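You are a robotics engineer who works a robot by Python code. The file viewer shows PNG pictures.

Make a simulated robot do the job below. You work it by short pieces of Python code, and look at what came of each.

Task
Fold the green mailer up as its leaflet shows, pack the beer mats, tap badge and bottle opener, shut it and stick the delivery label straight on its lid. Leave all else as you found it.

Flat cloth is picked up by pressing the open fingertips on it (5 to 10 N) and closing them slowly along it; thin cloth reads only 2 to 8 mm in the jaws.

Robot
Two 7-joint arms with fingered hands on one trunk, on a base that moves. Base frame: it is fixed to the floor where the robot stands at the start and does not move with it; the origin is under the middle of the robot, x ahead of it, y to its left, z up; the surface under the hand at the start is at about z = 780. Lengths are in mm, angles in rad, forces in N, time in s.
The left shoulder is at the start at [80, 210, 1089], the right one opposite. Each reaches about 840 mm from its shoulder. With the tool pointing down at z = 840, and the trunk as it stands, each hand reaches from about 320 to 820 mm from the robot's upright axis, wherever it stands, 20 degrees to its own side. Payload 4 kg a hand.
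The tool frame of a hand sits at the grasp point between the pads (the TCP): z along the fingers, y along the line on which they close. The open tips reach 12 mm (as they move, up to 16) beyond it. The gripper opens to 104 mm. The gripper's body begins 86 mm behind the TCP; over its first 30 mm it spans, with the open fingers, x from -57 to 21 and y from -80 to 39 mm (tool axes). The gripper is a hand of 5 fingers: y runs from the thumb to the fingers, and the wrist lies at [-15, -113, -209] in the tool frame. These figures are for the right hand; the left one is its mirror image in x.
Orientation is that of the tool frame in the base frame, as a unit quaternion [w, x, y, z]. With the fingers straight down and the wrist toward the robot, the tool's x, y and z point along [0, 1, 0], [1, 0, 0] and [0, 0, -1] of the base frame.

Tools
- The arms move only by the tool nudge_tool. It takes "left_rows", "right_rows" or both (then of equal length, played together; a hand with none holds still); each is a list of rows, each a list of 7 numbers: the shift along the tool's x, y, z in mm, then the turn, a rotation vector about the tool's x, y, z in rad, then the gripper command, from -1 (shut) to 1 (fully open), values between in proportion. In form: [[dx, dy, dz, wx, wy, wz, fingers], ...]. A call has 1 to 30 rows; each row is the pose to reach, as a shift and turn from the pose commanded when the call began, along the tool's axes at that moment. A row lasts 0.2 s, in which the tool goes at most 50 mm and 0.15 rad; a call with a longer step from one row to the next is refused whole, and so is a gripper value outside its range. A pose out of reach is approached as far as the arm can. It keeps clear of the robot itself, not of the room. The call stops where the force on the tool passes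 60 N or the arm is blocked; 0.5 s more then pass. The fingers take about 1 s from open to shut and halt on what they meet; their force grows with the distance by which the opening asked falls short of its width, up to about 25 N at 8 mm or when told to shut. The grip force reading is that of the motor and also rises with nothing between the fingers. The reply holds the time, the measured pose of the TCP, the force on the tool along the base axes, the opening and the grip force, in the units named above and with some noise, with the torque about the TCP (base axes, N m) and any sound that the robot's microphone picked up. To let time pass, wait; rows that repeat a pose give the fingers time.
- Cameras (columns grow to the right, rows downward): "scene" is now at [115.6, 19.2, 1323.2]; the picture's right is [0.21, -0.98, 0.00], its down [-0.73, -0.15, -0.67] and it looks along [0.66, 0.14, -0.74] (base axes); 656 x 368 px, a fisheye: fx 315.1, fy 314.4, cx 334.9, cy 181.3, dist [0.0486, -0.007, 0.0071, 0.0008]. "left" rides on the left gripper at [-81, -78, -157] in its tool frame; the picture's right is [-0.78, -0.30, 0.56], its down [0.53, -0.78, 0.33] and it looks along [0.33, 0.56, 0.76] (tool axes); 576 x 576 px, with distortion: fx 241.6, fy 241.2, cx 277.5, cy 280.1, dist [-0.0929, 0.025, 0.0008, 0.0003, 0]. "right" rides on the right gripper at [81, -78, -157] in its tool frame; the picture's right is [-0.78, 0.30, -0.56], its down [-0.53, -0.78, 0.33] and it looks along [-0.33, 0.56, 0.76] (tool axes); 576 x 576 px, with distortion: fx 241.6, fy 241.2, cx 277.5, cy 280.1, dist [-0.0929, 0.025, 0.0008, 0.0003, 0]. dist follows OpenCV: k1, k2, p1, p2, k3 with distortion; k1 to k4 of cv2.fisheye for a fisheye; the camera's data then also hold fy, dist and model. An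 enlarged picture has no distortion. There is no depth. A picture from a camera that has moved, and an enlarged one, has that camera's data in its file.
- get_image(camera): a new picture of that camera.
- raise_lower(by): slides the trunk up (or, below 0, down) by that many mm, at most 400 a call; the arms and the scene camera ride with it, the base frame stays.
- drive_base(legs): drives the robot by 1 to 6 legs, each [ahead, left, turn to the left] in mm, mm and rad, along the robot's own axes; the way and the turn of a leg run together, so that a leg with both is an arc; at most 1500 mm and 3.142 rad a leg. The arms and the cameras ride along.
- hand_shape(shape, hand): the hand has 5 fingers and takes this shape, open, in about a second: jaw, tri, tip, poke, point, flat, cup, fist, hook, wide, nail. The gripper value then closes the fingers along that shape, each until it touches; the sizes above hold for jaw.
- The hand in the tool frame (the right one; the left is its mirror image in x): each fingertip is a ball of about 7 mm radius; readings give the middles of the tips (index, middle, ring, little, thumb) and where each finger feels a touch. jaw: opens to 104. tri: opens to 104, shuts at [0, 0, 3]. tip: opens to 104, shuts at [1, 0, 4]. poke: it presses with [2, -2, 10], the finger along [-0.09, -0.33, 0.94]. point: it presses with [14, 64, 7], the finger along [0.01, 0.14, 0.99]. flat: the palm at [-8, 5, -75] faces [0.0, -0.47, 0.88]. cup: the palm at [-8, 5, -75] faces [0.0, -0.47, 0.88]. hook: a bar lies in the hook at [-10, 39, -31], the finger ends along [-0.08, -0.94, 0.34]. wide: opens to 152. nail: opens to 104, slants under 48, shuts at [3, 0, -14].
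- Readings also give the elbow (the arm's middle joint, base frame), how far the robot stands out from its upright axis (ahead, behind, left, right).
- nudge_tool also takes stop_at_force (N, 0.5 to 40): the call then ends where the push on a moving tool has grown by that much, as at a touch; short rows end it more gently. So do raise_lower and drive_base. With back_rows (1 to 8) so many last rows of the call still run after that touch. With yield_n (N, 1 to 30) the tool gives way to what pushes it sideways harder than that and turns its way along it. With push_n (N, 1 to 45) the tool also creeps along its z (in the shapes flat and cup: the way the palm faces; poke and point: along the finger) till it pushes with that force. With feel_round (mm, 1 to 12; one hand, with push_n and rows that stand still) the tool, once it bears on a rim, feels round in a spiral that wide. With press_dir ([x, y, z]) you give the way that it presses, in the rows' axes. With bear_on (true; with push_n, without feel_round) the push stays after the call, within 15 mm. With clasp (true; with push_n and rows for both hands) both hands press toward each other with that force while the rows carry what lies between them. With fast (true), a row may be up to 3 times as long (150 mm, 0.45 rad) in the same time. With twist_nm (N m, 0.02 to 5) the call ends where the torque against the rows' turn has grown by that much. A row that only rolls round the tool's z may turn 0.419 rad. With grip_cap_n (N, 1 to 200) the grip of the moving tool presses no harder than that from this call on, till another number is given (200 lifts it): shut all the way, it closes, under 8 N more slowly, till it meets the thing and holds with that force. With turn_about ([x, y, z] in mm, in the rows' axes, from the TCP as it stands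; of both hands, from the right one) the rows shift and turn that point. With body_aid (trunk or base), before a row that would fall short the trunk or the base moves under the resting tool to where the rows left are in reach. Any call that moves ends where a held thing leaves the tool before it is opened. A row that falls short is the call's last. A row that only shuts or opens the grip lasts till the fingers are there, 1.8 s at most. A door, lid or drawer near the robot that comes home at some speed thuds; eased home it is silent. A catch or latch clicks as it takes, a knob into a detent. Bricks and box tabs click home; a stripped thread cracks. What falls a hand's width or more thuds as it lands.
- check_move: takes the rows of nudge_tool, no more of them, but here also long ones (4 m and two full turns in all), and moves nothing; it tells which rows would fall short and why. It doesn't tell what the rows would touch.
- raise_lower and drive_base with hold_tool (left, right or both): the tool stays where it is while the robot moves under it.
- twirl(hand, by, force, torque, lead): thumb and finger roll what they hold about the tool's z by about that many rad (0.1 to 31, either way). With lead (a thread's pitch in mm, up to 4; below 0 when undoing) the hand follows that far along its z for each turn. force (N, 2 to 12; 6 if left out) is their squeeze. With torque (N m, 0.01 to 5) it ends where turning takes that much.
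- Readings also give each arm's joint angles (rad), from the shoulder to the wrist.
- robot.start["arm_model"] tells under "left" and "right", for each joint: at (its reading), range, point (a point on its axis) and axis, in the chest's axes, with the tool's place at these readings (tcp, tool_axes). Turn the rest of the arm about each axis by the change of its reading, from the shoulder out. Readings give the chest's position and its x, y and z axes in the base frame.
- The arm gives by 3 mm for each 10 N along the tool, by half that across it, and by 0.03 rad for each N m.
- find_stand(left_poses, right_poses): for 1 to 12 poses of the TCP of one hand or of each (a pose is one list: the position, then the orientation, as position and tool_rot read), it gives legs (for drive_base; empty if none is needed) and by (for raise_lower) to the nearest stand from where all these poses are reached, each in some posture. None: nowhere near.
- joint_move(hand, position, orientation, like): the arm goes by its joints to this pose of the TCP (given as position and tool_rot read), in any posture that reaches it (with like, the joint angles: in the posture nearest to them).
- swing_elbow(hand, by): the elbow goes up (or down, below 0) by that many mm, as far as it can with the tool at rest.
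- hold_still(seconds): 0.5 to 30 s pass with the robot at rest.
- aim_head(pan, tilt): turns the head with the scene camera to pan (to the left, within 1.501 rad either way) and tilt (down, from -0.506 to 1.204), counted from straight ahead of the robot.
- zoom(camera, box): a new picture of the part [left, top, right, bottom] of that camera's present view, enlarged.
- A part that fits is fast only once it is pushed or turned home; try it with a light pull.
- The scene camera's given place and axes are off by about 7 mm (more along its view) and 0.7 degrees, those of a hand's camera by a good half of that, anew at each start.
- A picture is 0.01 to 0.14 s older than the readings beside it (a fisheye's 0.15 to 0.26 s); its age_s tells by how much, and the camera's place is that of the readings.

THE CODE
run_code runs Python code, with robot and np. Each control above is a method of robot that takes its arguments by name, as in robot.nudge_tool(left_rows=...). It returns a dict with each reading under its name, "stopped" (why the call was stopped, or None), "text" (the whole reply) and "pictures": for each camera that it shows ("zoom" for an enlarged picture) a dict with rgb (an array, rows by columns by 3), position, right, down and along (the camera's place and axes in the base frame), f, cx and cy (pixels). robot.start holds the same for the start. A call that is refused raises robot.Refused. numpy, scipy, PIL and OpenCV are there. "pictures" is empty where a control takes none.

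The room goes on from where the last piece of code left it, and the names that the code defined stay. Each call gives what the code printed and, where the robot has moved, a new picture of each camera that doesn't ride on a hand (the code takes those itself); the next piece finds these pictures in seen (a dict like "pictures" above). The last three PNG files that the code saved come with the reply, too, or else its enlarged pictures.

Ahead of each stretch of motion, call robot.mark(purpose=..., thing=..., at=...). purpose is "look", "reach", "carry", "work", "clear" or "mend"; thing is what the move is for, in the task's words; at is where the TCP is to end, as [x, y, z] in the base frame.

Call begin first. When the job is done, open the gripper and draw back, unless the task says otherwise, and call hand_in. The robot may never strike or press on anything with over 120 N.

Request:
begin()

```text
The code runs in /workdir/runs/start0.
t: 0.0
left_position: [321.0, 379.4, 994.7]
left_tool_rot: [0.0, 0.708, 0.707, -0.001]
left_force: [0.1, -0.3, -0.1]
left_torque: [-0.02, -0.01, 0.01]
left_finger_gap: 103.8
left_grasp_force: 0.0
left_shape: jaw
left_fingertips: [[-5.9, 58.2, 3.2], [10.8, 59.2, 4.1], [27.7, 60.5, 0.8], [43.0, 57.1, -19.4], [0.5, -58.8, 1.3]]
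left_joint angles: [-1.557, -1.161, 2.517, 2.149, 1.433, -1.955, 0.244]
left_elbow: [66.2, 479.1, 954.5]
right_position: [566.1, -2.7, 961.1]
right_tool_rot: [0.0, 0.708, 0.707, -0.002]
right_force: [0.8, -0.2, 0.3]
right_torque: [0.0, -0.01, 0.0]
right_finger_gap: 103.8
right_grasp_force: 0.1
right_shape: jaw
right_fingertips: [[6.1, 58.0, 2.8], [-11.0, 59.4, 4.6], [-28.3, 59.5, -0.1], [-43.2, 56.9, -19.1], [-0.1, -59.5, 1.7]]
right_joint angles: [-0.127, 1.133, -0.536, 1.44, 0.185, -1.899, 0.637]
right_elbow: [346.3, -185.8, 945.5]
trunk travel left (down, up): [-464.0, 376.0]
robot x, y, heading: [-0.6, -0.2, 0.002]
stands out: [642.0, 270.0, 545.0, 281.0]
chest position: [2.0, 0.7, 1088.3]
chest axes: [[1.0, 0.0, -0.0022], [0.0, 1.0, -0.0013], [0.0022, 0.0013, 1.0]]
head pan, tilt: [0.208, 0.833]
at 0 s; pictures: scene
```

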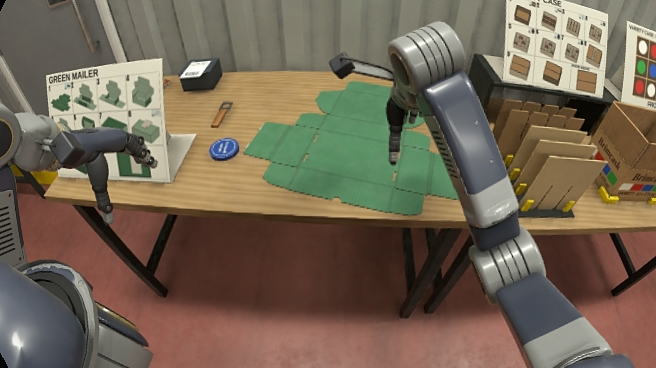

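```python
from PIL import Image
import json
print(robot.start.keys())
print(robot.start['arm_model'])
def save(p,name,scale=1):
    im=Image.fromarray(np.asarray(p['rgb']).astype(np.uint8))
    if scale!=1: im=im.resize((int(im.width*scale),int(im.height*scale)),Image.LANCZOS)
    im.save(name)
z=robot.zoom(camera='scene',box=[30,50,200,190]); print(z['pictures'].keys(), z['pictures']['zoom']['rgb'].shape); save(z['pictures']['zoom'],'a.png')
print({k:v for k,v in z['pictures']['zoom'].items() if k!='rgb'})
l=robot.get_image(camera='left'); save(l['pictures']['left'],'l.png',1.5)
r=robot.get_image(camera='right'); save(r['pictures']['right'],'r.png',1.5)
print({k:v for k,v in r['pictures']['right'].items() if k!='rgb'})
```

```text
dict_keys(['stopped', 'text', 't', 'left_position', 'left_tool_rot', 'left_force', 'left_torque', 'left_finger_gap', 'left_grasp_force', 'left_shape', 'left_fingertips', 'left_joint angles', 'left_elbow', 'right_position', 'right_tool_rot', 'right_force', 'right_torque', 'right_finger_gap', 'right_grasp_force', 'right_shape', 'right_fingertips', 'right_joint angles', 'right_elbow', 'trunk travel left (down, up)', 'robot x, y, heading', 'stands out', 'chest position', 'chest axes', 'head pan, tilt', 'pictures', 'arm_model'])
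{'left': {'at': [-1.55718, -1.16029, 2.51642, 2.14833, 1.43326, -1.95442, 0.24347], 'range': [[-1.8675, 1.8675], [-1.15192, 2.16421], [-2.56563, 2.56563], [0.03491, 2.56563], [-2.86234, 2.86234], [-2.00713, 2.00713], [-3.00197, 3.00197]], 'point': [[77.4, 208.5, 70.5], [77.6, 208.5, 0.5], [76.6, 291.1, -35.3], [62.5, 477.1, -133.7], [103.6, 436.7, -54.4], [203.9, 391.0, 117.3], [246.1, 391.1, 61.5]], 'axis': [[-0.0022, -0.0013, 1.0], [-0.9999, -0.0135, -0.0022], [0.0115, -0.9173, 0.3979], [0.8151, -0.2219, -0.5351], [-0.4916, 0.2238, -0.8416], [-0.1918, -0.9705, -0.1461], [-0.6038, -0.0007, 0.7971]], 'slides': [False, False, False, False, False, False, False], 'tcp': [317.9, 376.2, -91.7], 'tool_axes': [[-0.0004, 1.0, 0.0005], [1.0, 0.0004, 0.0025], [0.0025, 0.0005, -1.0]]}, 'right': {'at': [-0.12689, 1.13254, -0.53529, 1.43902, 0.18466, -1.89909, 0.63617], 'range': [[-1.8675, 1.8675], [-1.15192, 2.16421], [-2.56563, 2.56563], [0.03491, 2.56563], [-2.86234, 2.86234], [-2.00713, 2.00713], [-3.00197, 3.00197]], 'point': [[77.4, -211.5, 70.0], [77.6, -211.5, 0.0], [158.5, -201.1, -38.0], [341.4, -187.9, -142.3], [363.9, -134.8, -62.9], [447.8, -20.3, 83.6], [490.1, -20.2, 27.8]], 'axis': [[0.0022, 0.0013, -1.0], [0.1266, -0.992, -0.001], [0.8992, 0.1152, -0.4222], [0.3226, -0.8264, 0.4615], [0.4113, 0.5615, 0.7181], [0.4736, -0.8047, 0.358], [0.6046, 0.0015, -0.7966]], 'slides': [False, False, False, False, False, False, False], 'tcp': [561.9, -4.9, -125.2], 'tool_axes': [[-0.0004, 1.0, 0.0015], [1.0, 0.0004, 0.0034], [0.0034, 0.0015, -1.0]]}}
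dict_keys(['zoom']) (656, 656, 3)
{'position': array([ 115.6,   19.2, 1323.2]), 'right': array([ 2.062e-01, -9.785e-01,  9.000e-04]), 'down': array([-0.7255, -0.1535, -0.6709]), 'along': array([ 0.6566,  0.1377, -0.7416]), 'f': 662.9, 'cx': 955.6, 'cy': 521.4, 'age_s': 0.206}
{'position': array([ 489. ,   78.6, 1118.3]), 'right': array([ 0.2971, -0.7746,  0.5583]), 'down': array([-0.7769, -0.536 , -0.3302]), 'along': array([ 0.555 , -0.3357, -0.7611]), 'f': 241.6, 'cx': 277.5, 'cy': 280.1, 'fy': 241.2, 'dist': array([-0.0929,  0.025 ,  0.0008,  0.0003,  0.    ]), 'model': 'radial', 'age_s': 0.089}
at 0 s; pictures: a.png, l.png, r.png
```

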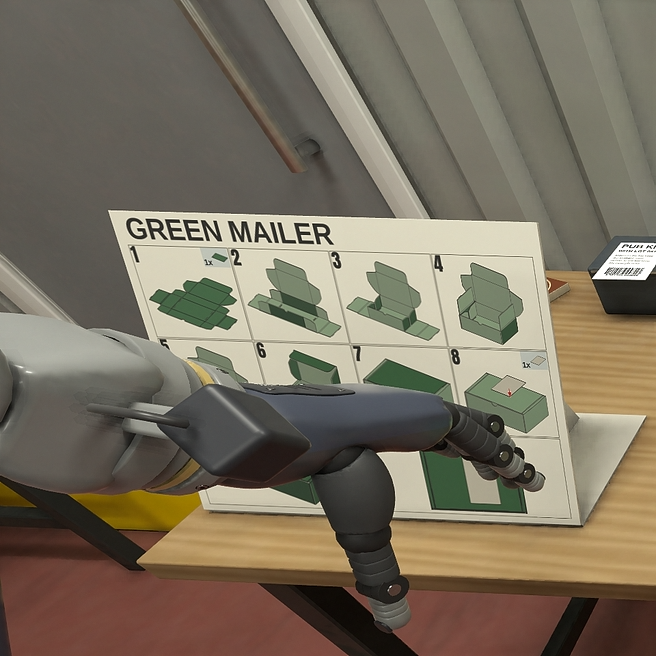

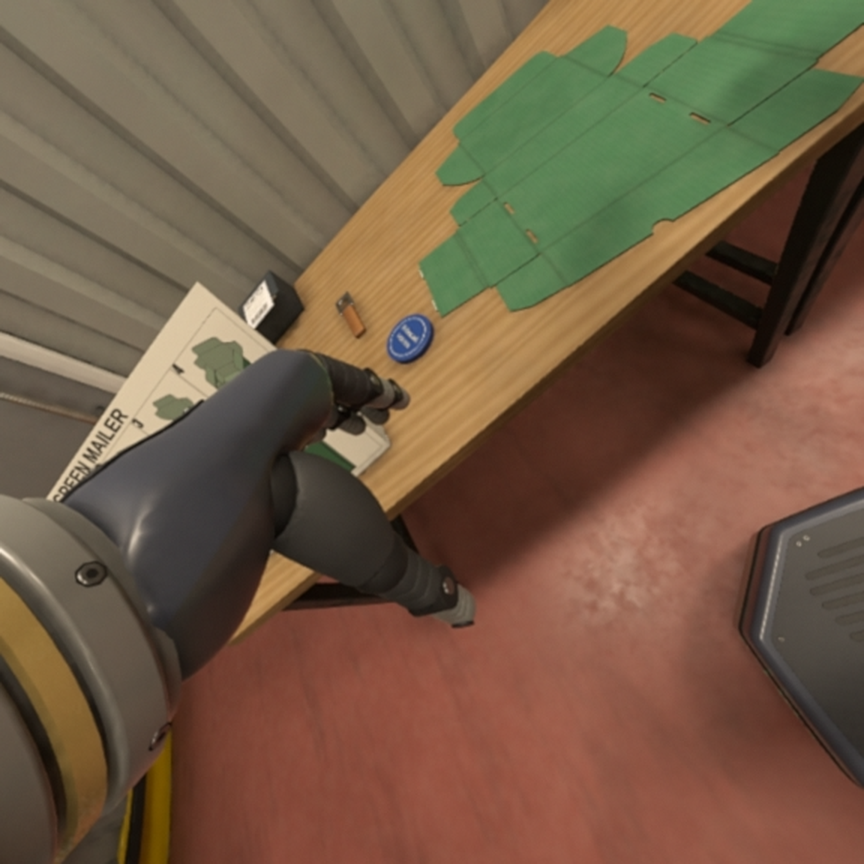

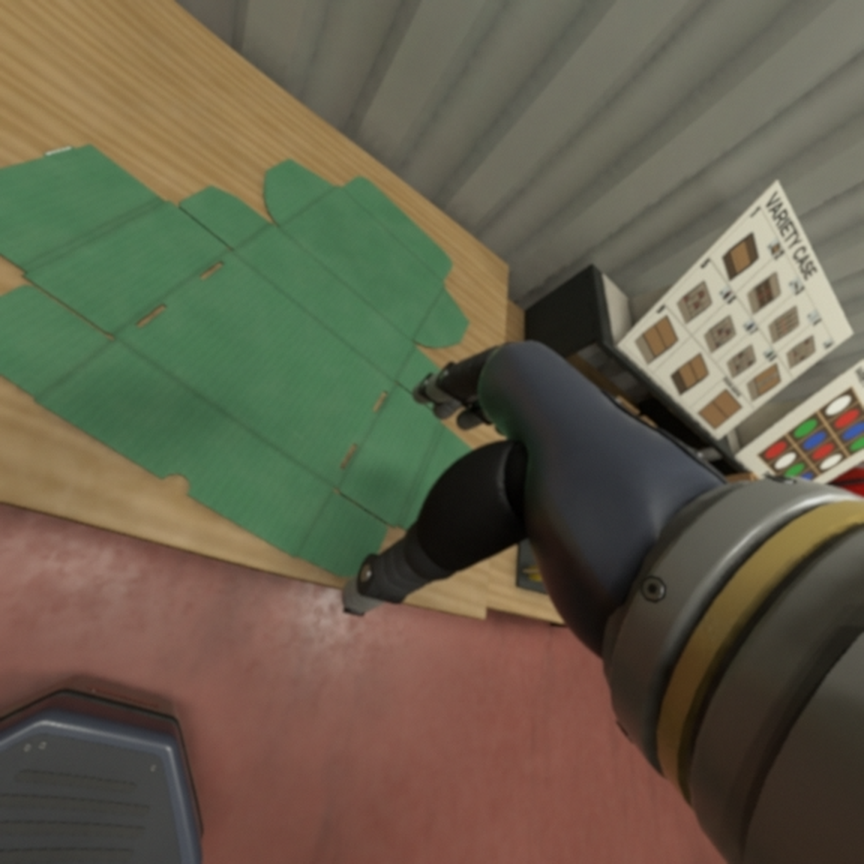

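```python
z=robot.zoom(camera='scene',box=[45,70,105,130]); save(z['pictures']['zoom'],'a.png',1.5)
z=robot.zoom(camera='scene',box=[100,65,165,130]); save(z['pictures']['zoom'],'b.png',1.5)
z=robot.zoom(camera='scene',box=[105,110,175,180]); save(z['pictures']['zoom'],'c.png',1.5)
```

```text
at 0 s; pictures: a.png, b.png, c.png
```

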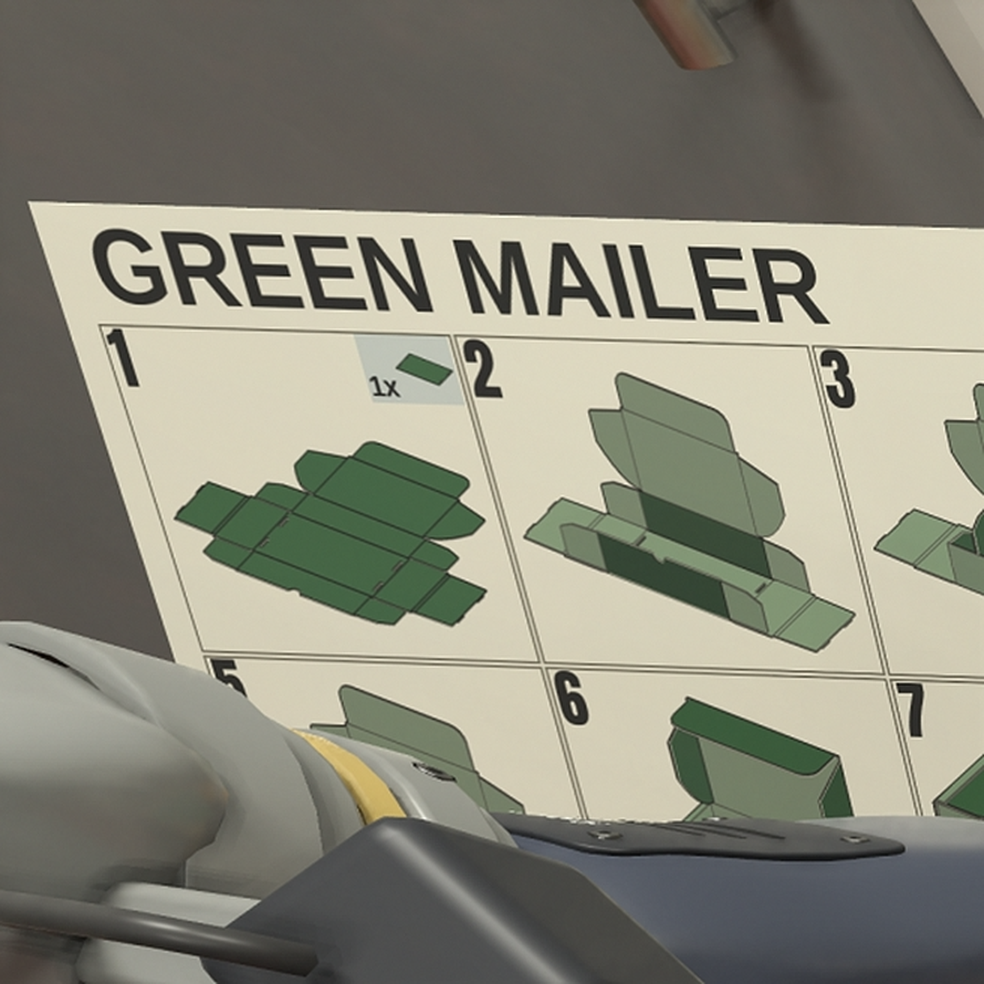

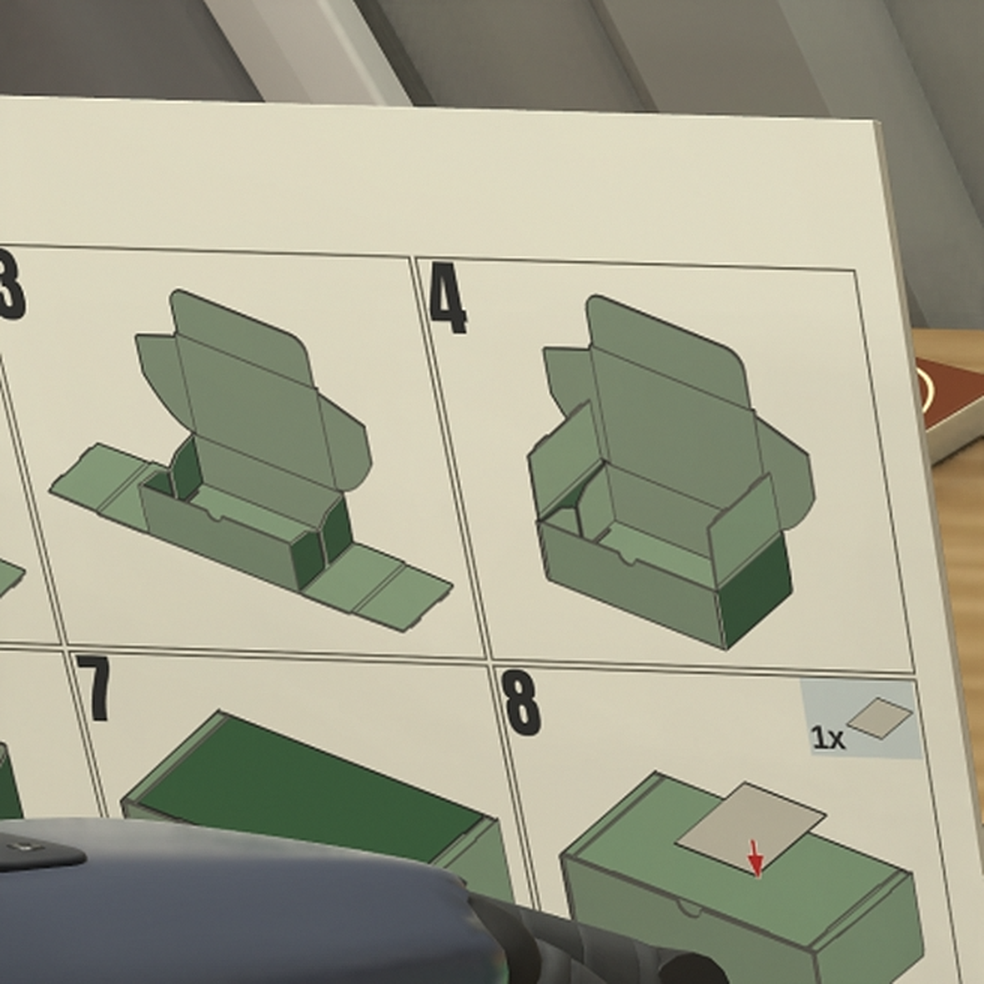

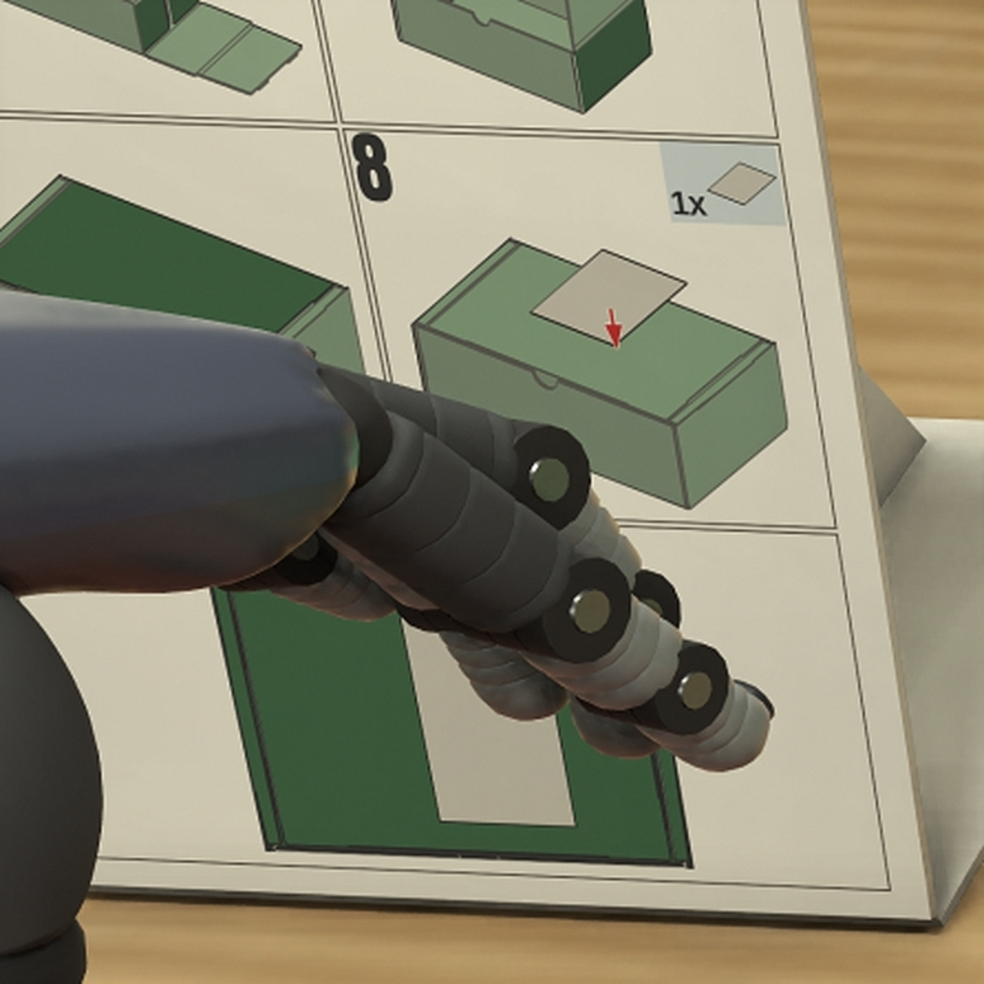

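```python
z=robot.zoom(camera='scene',box=[230,50,450,270]); save(z['pictures']['zoom'],'a.png',1.5)
z=robot.zoom(camera='scene',box=[150,50,270,170]); save(z['pictures']['zoom'],'b.png',1.5)
z=robot.zoom(camera='scene',box=[170,50,230,110]); save(z['pictures']['zoom'],'c.png',1.5)
```

```text
at 0 s; pictures: a.png, b.png, c.png
```

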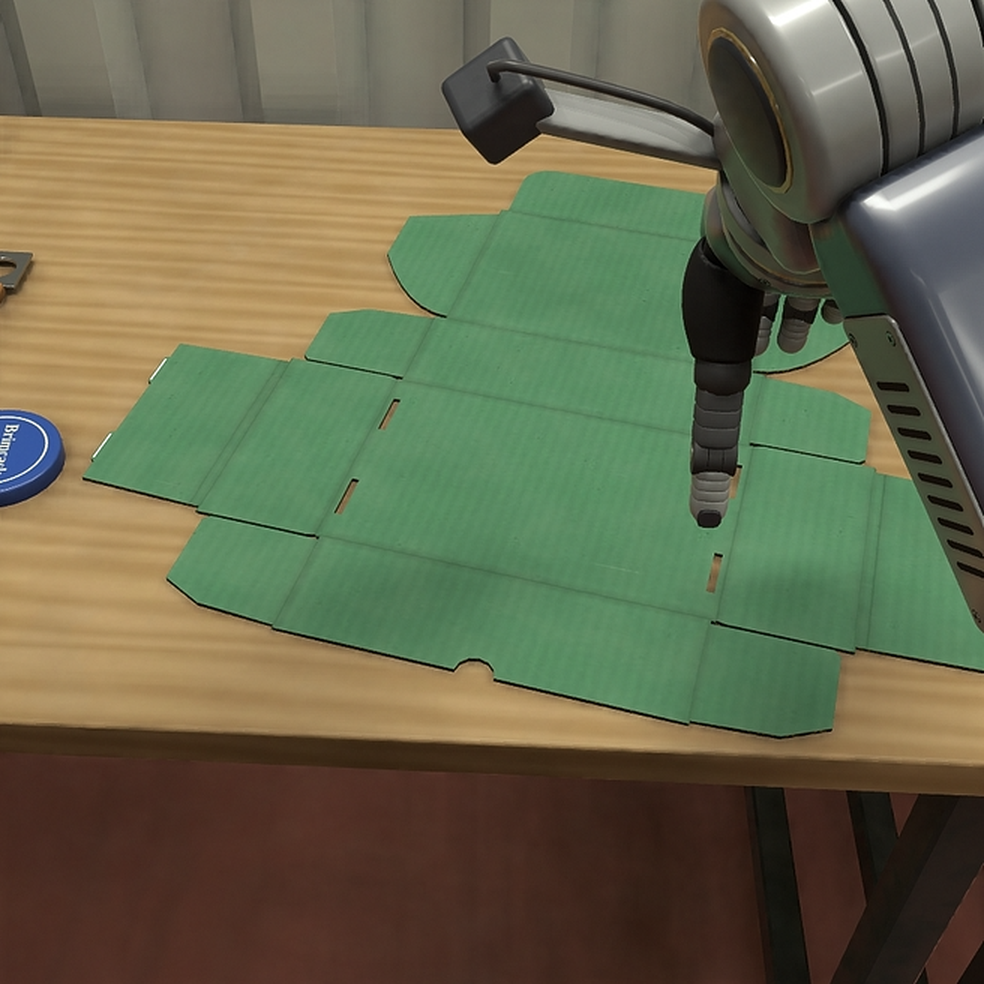

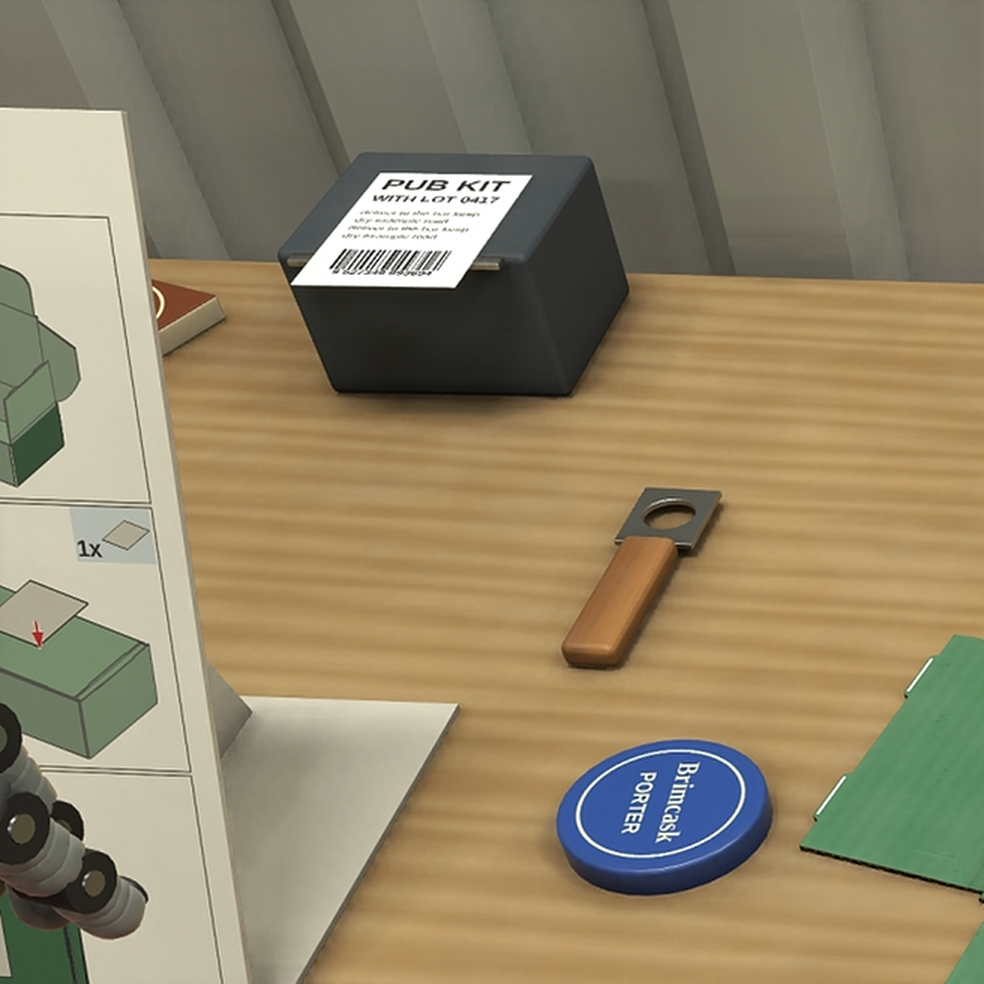

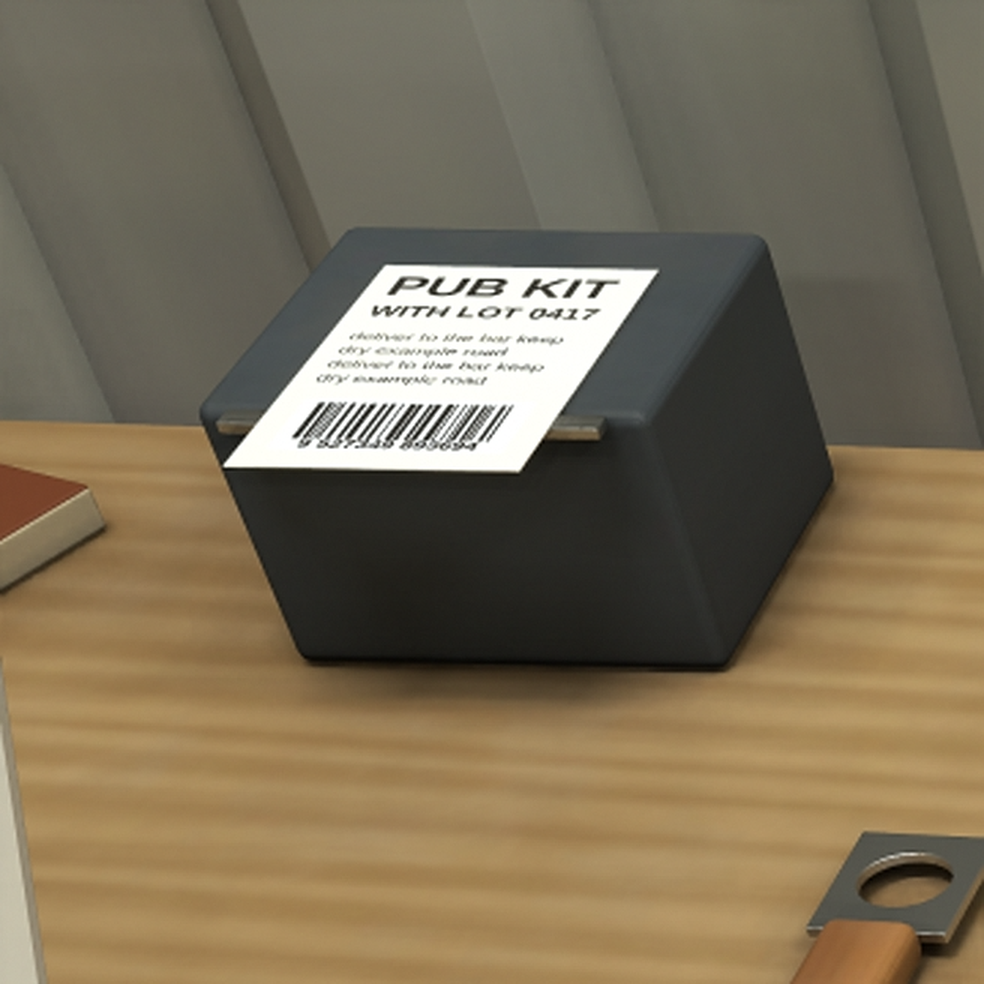

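```python
import cv2
from scipy.spatial.transform import Rotation as Rot
def project(p,P):
    P=np.asarray(P,float); sh=P.shape[:-1]; P=P.reshape(-1,3)-np.asarray(p['position'])
    Rm=np.array([p['right'],p['down'],p['along']],float)
    C=P@Rm.T
    f=p['f']; fy=p.get('fy',f)
    m=p.get('model')
    z=np.maximum(C[:,2],1e-6)
    x=C[:,0]/z; y=C[:,1]/z
    if m is None or 'dist' not in p:
        u=f*x+p['cx']; v=fy*y+p['cy']
    elif m=='radial':
        k1,k2,p1,p2,k3=p['dist']; r2=x*x+y*y
        d=1+k1*r2+k2*r2**2+k3*r2**3
        u=f*(x*d+2*p1*x*y+p2*(r2+2*x*x))+p['cx']; v=fy*(y*d+p1*(r2+2*y*y)+2*p2*x*y)+p['cy']
    else:
        k=p['dist']; rr=np.hypot(C[:,0],C[:,1]); th=np.arctan2(rr,C[:,2])
        td=th*(1+k[0]*th**2+k[1]*th**4+k[2]*th**6+k[3]*th**8)
        u=f*td*C[:,0]/np.maximum(rr,1e-9)+p['cx']; v=fy*td*C[:,1]/np.maximum(rr,1e-9)+p['cy']
    bad=C[:,2]<=1e-3
    u=np.where(bad,-1e4,u); v=np.where(bad,-1e4,v)
    return np.stack([u,v],-1).reshape(sh+(2,))
def ray(p,u,v):
    f=p['f']; fy=p.get('fy',f); m=p.get('model')
    K=np.array([[f,0,p['cx']],[0,fy,p['cy']],[0,0,1.]])
    pt=np.array([[[u,v]]],float)
    if m is None or 'dist' not in p: x,y=(u-p['cx'])/f,(v-p['cy'])/fy
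    elif m=='radial': x,y=cv2.undistortPointsIter(pt,K,np.array(p['dist'],float),None,None,(3,100,1e-9))[0,0]
    else: x,y=cv2.fisheye.undistortPoints(pt,K,np.array(p['dist'],float))[0,0]
    d=x*np.asarray(p['right'])+y*np.asarray(p['down'])+np.asarray(p['along'])
    return np.asarray(p['position'],float), d/np.linalg.norm(d)
def onz(p,u,v,z=780):
    o,d=ray(p,u,v); return o+d*(z-o[2])/d[2]
def tri(obs):
    A=np.zeros((3,3));b=np.zeros(3);rs=[]
    for p,u,v in obs:
        o,d=ray(p,u,v); M=np.eye(3)-np.outer(d,d);A+=M;b+=M@o;rs.append((o,M))
    X=np.linalg.solve(A,b)
    return X,[round(float(np.linalg.norm(M@(X-o))),1) for o,M in rs]
def topmap(p,x0,x1,y0,y1,z=780,s=1.5,grid=50):
    # picture: up = +x, left = +y
    xs=np.arange(x1,x0,-1/s); ys=np.arange(y1,y0,-1/s)
    X,Y=np.meshgrid(xs,ys,indexing='ij')
    uv=project(p,np.stack([X,Y,np.full_like(X,z)],-1)).astype(np.float32)
    im=cv2.remap(np.ascontiguousarray(p['rgb']).astype(np.uint8),uv[...,0],uv[...,1],cv2.INTER_CUBIC)
    if grid:
        ov=im.copy()
        for x in range(int(np.ceil(x0/grid))*grid,int(x1)+1,grid):
            r=int(round((x1-x)*s)); cv2.line(ov,(0,r),(im.shape[1],r),(255,255,255),1); cv2.putText(im,str(x),(2,r-2),0,0.4,(255,255,0),1);cv2.putText(ov,str(x),(2,r-2),0,0.4,(255,255,0),1)
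        for y in range(int(np.ceil(y0/grid))*grid,int(y1)+1,grid):
            c=int(round((y1-y)*s)); cv2.line(ov,(c,0),(c,im.shape[0]),(255,255,255),1); cv2.putText(im,str(y),(c+2,12),0,0.4,(255,255,0),1);cv2.putText(ov,str(y),(c+2,12),0,0.4,(255,255,0),1)
        im=cv2.addWeighted(im,0.75,ov,0.25,0)
    return im
def sv(im,name): Image.fromarray(im).save(name)
S0=robot.get_image(camera='scene')['pictures']['scene']; print({k:v for k,v in S0.items() if k!='rgb'})
R0=r['pictures']['right']; L0=l['pictures']['left']
Z0=robot.zoom(camera='scene',box=[230,50,450,270])['pictures']['zoom']
sv(topmap(S0,350,1050,-450,800,s=1.0),'a.png')
sv(topmap(Z0,380,950,-300,400,s=1.6),'b.png')
sv(topmap(R0,380,950,-300,400,s=1.6),'c.png')
```

```text
{'position': array([ 115.6,   19.2, 1323.2]), 'right': array([ 2.062e-01, -9.785e-01,  9.000e-04]), 'down': array([-0.7255, -0.1535, -0.6709]), 'along': array([ 0.6566,  0.1377, -0.7416]), 'f': 315.1, 'cx': 334.9, 'cy': 181.3, 'fy': 314.4, 'dist': array([ 0.0486, -0.007 ,  0.0071,  0.0008]), 'model': 'fisheye', 'age_s': 0.206}
at 0 s; pictures: a.png, b.png, c.png
```

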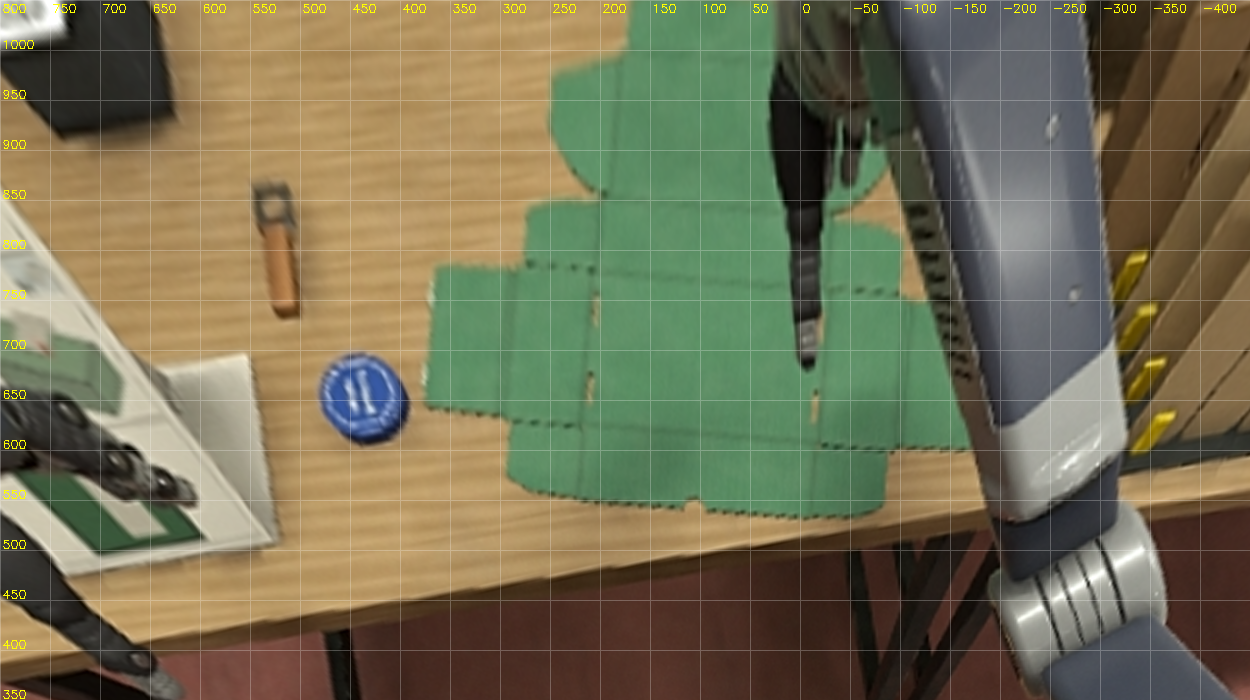

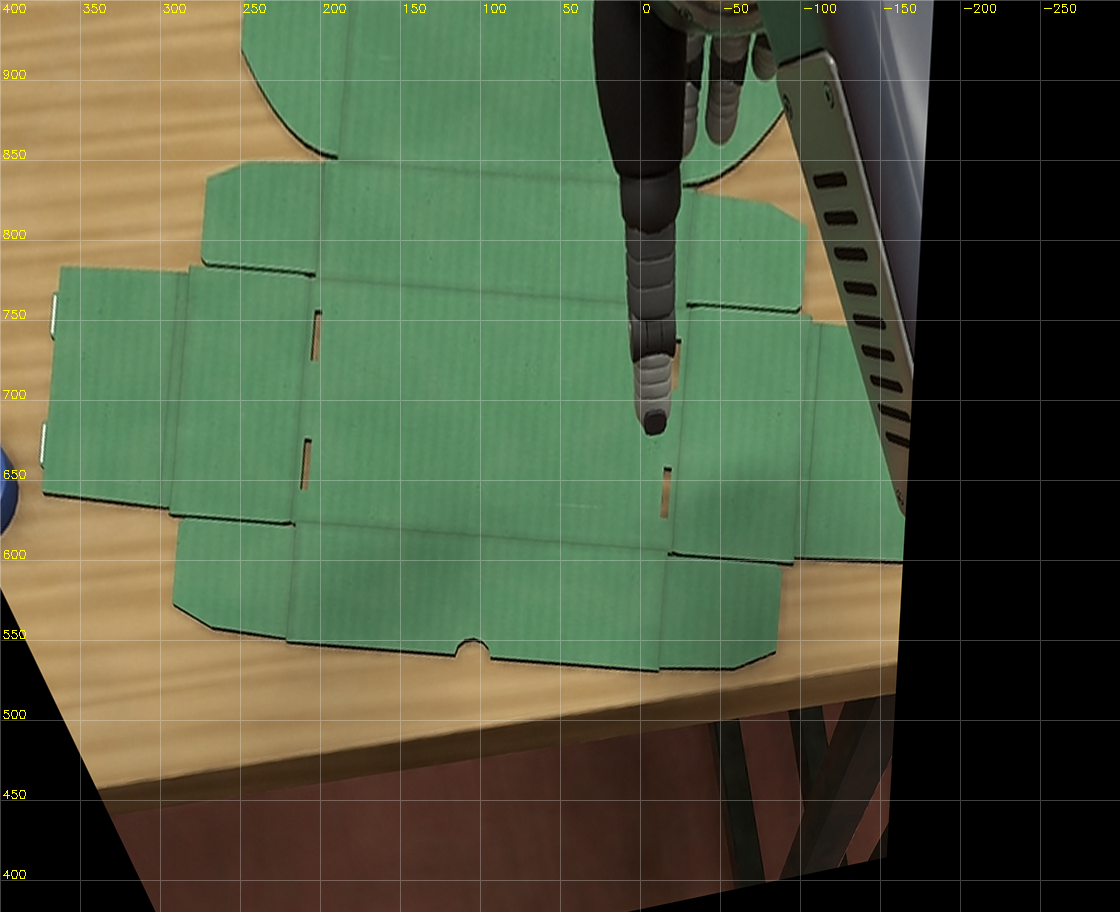

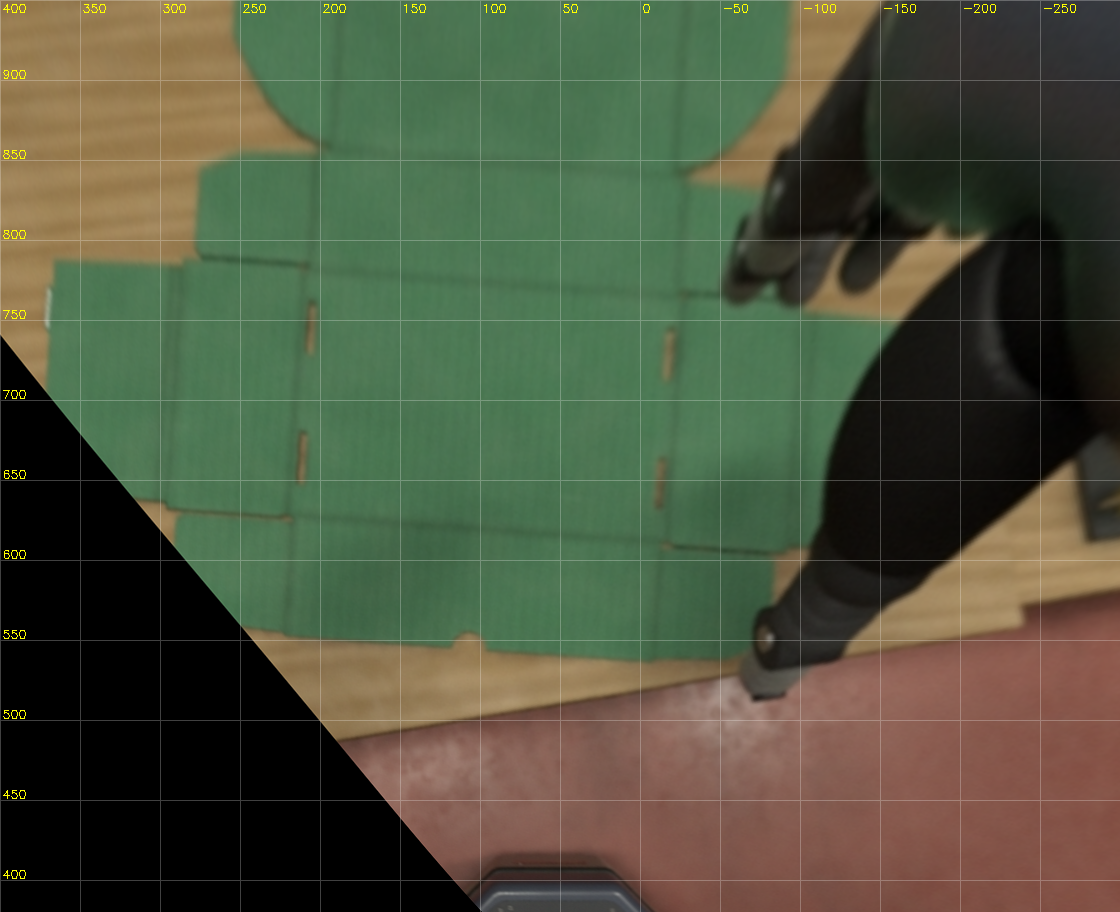

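```python
ZR=robot.zoom(camera='right',box=[0,70,330,400])['pictures']['zoom']
ZL=robot.zoom(camera='left',box=[260,0,576,316])['pictures']['zoom']
sv(topmap(ZR,480,1130,-280,420,s=1.6),'a.png')
sv(topmap(ZL,480,1130,-280,420,s=1.6),'b.png')
sv(topmap(Z0,480,1130,-280,420,s=1.6),'c.png')
```

```text
at 0 s; pictures: a.png, b.png, c.png
```

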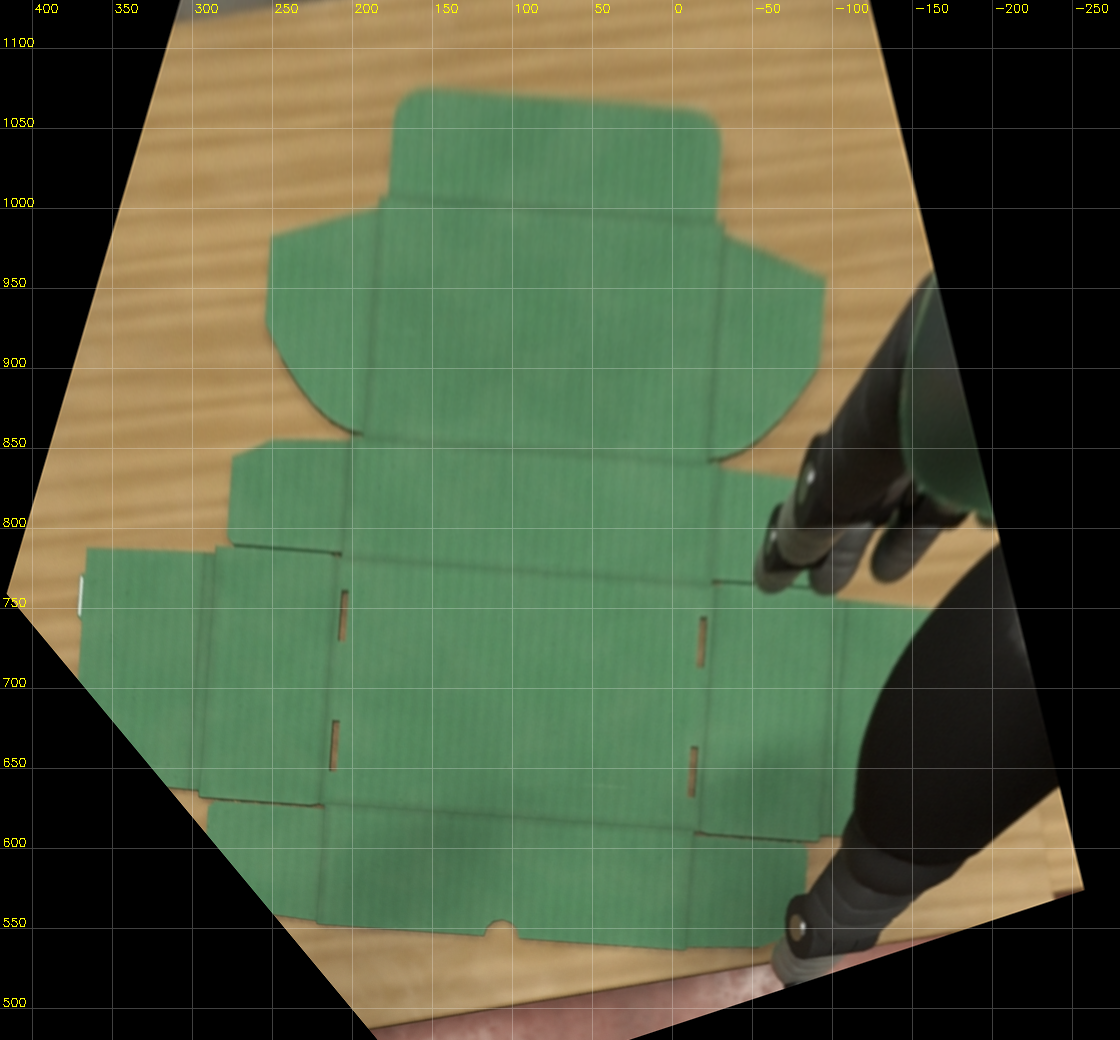

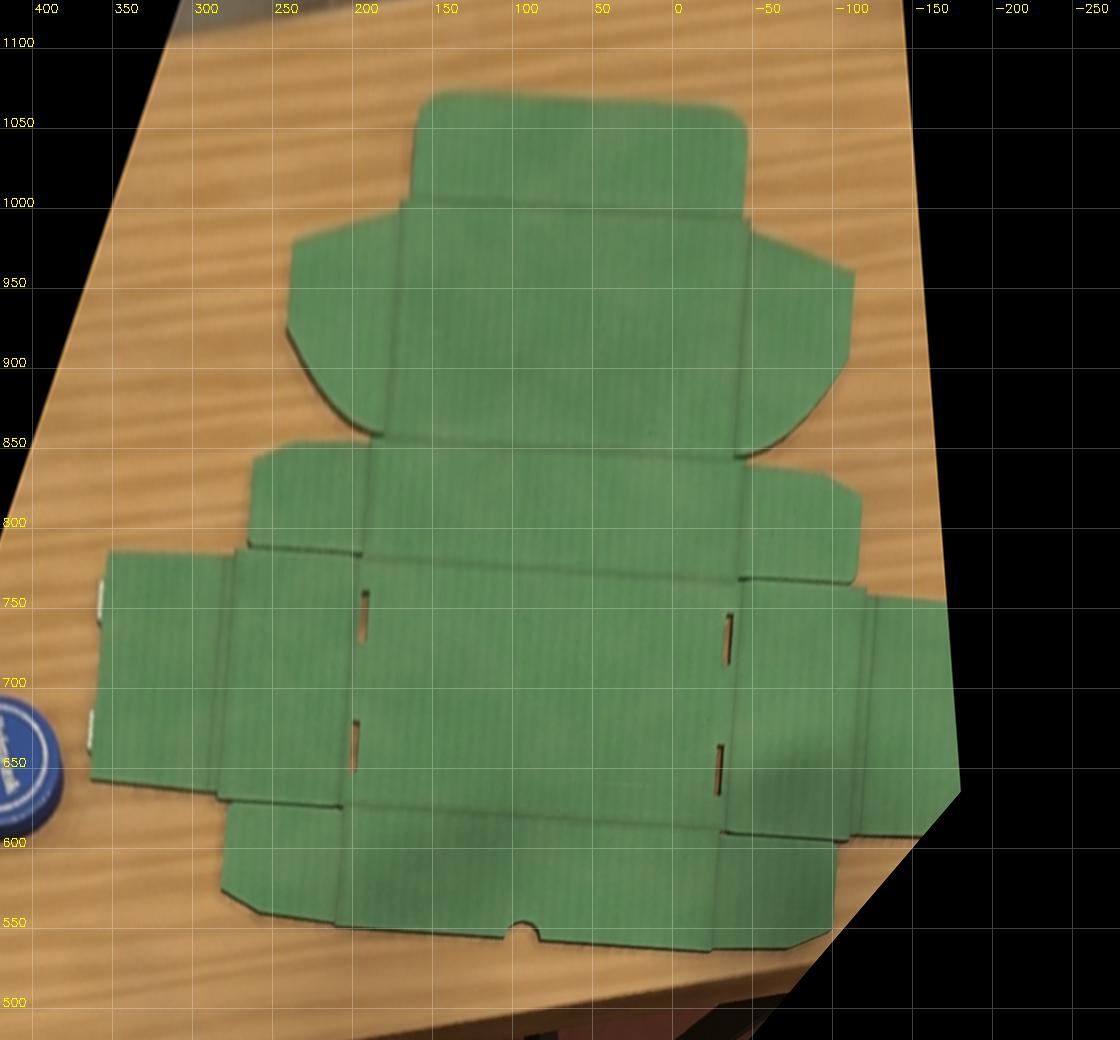

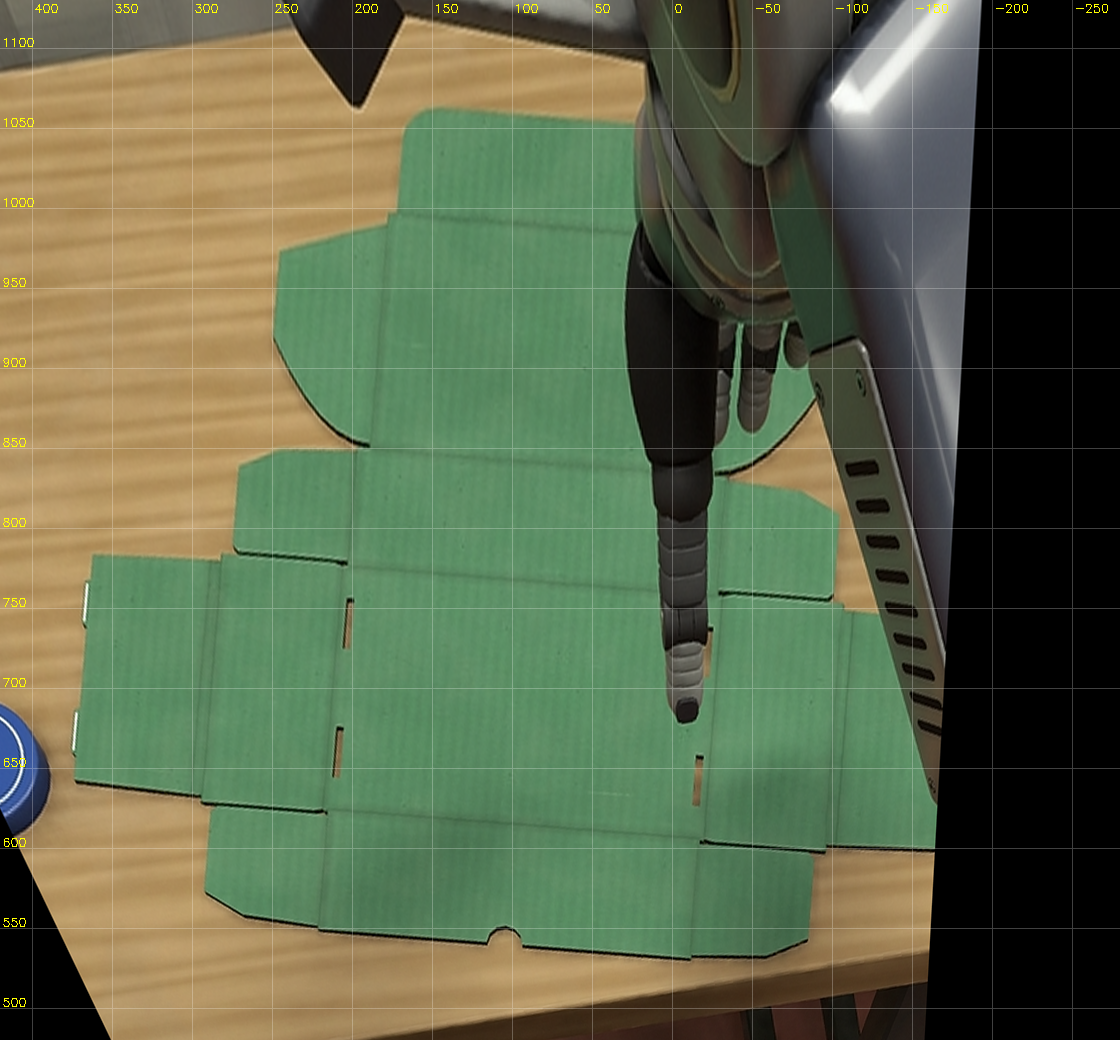

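```python
import time
for uv in [(163,297),(403,317),(428,315),(443,232),(152,270)]:
    print(uv,onz(S0,*uv,z=0).round())
sv(topmap(R0,-100,1000,-600,700,z=0,s=0.8,grid=100),'a.png')
z=robot.zoom(camera='scene',box=[235,120,285,170])['pictures']['zoom']; save(z,'b.png',1.5)
z=robot.zoom(camera='right',box=[215,335,275,425])['pictures']['zoom']; save(z,'c.png',1.3)
```

```text
(163, 297) [403. 902.   0.]
(403, 317) [ 579. -182.    0.]
(428, 315) [ 605. -291.    0.]
(443, 232) [1058. -350.   -0.]
(152, 270) [ 513. 1034.    0.]
at 0 s; pictures: a.png, b.png, c.png
```

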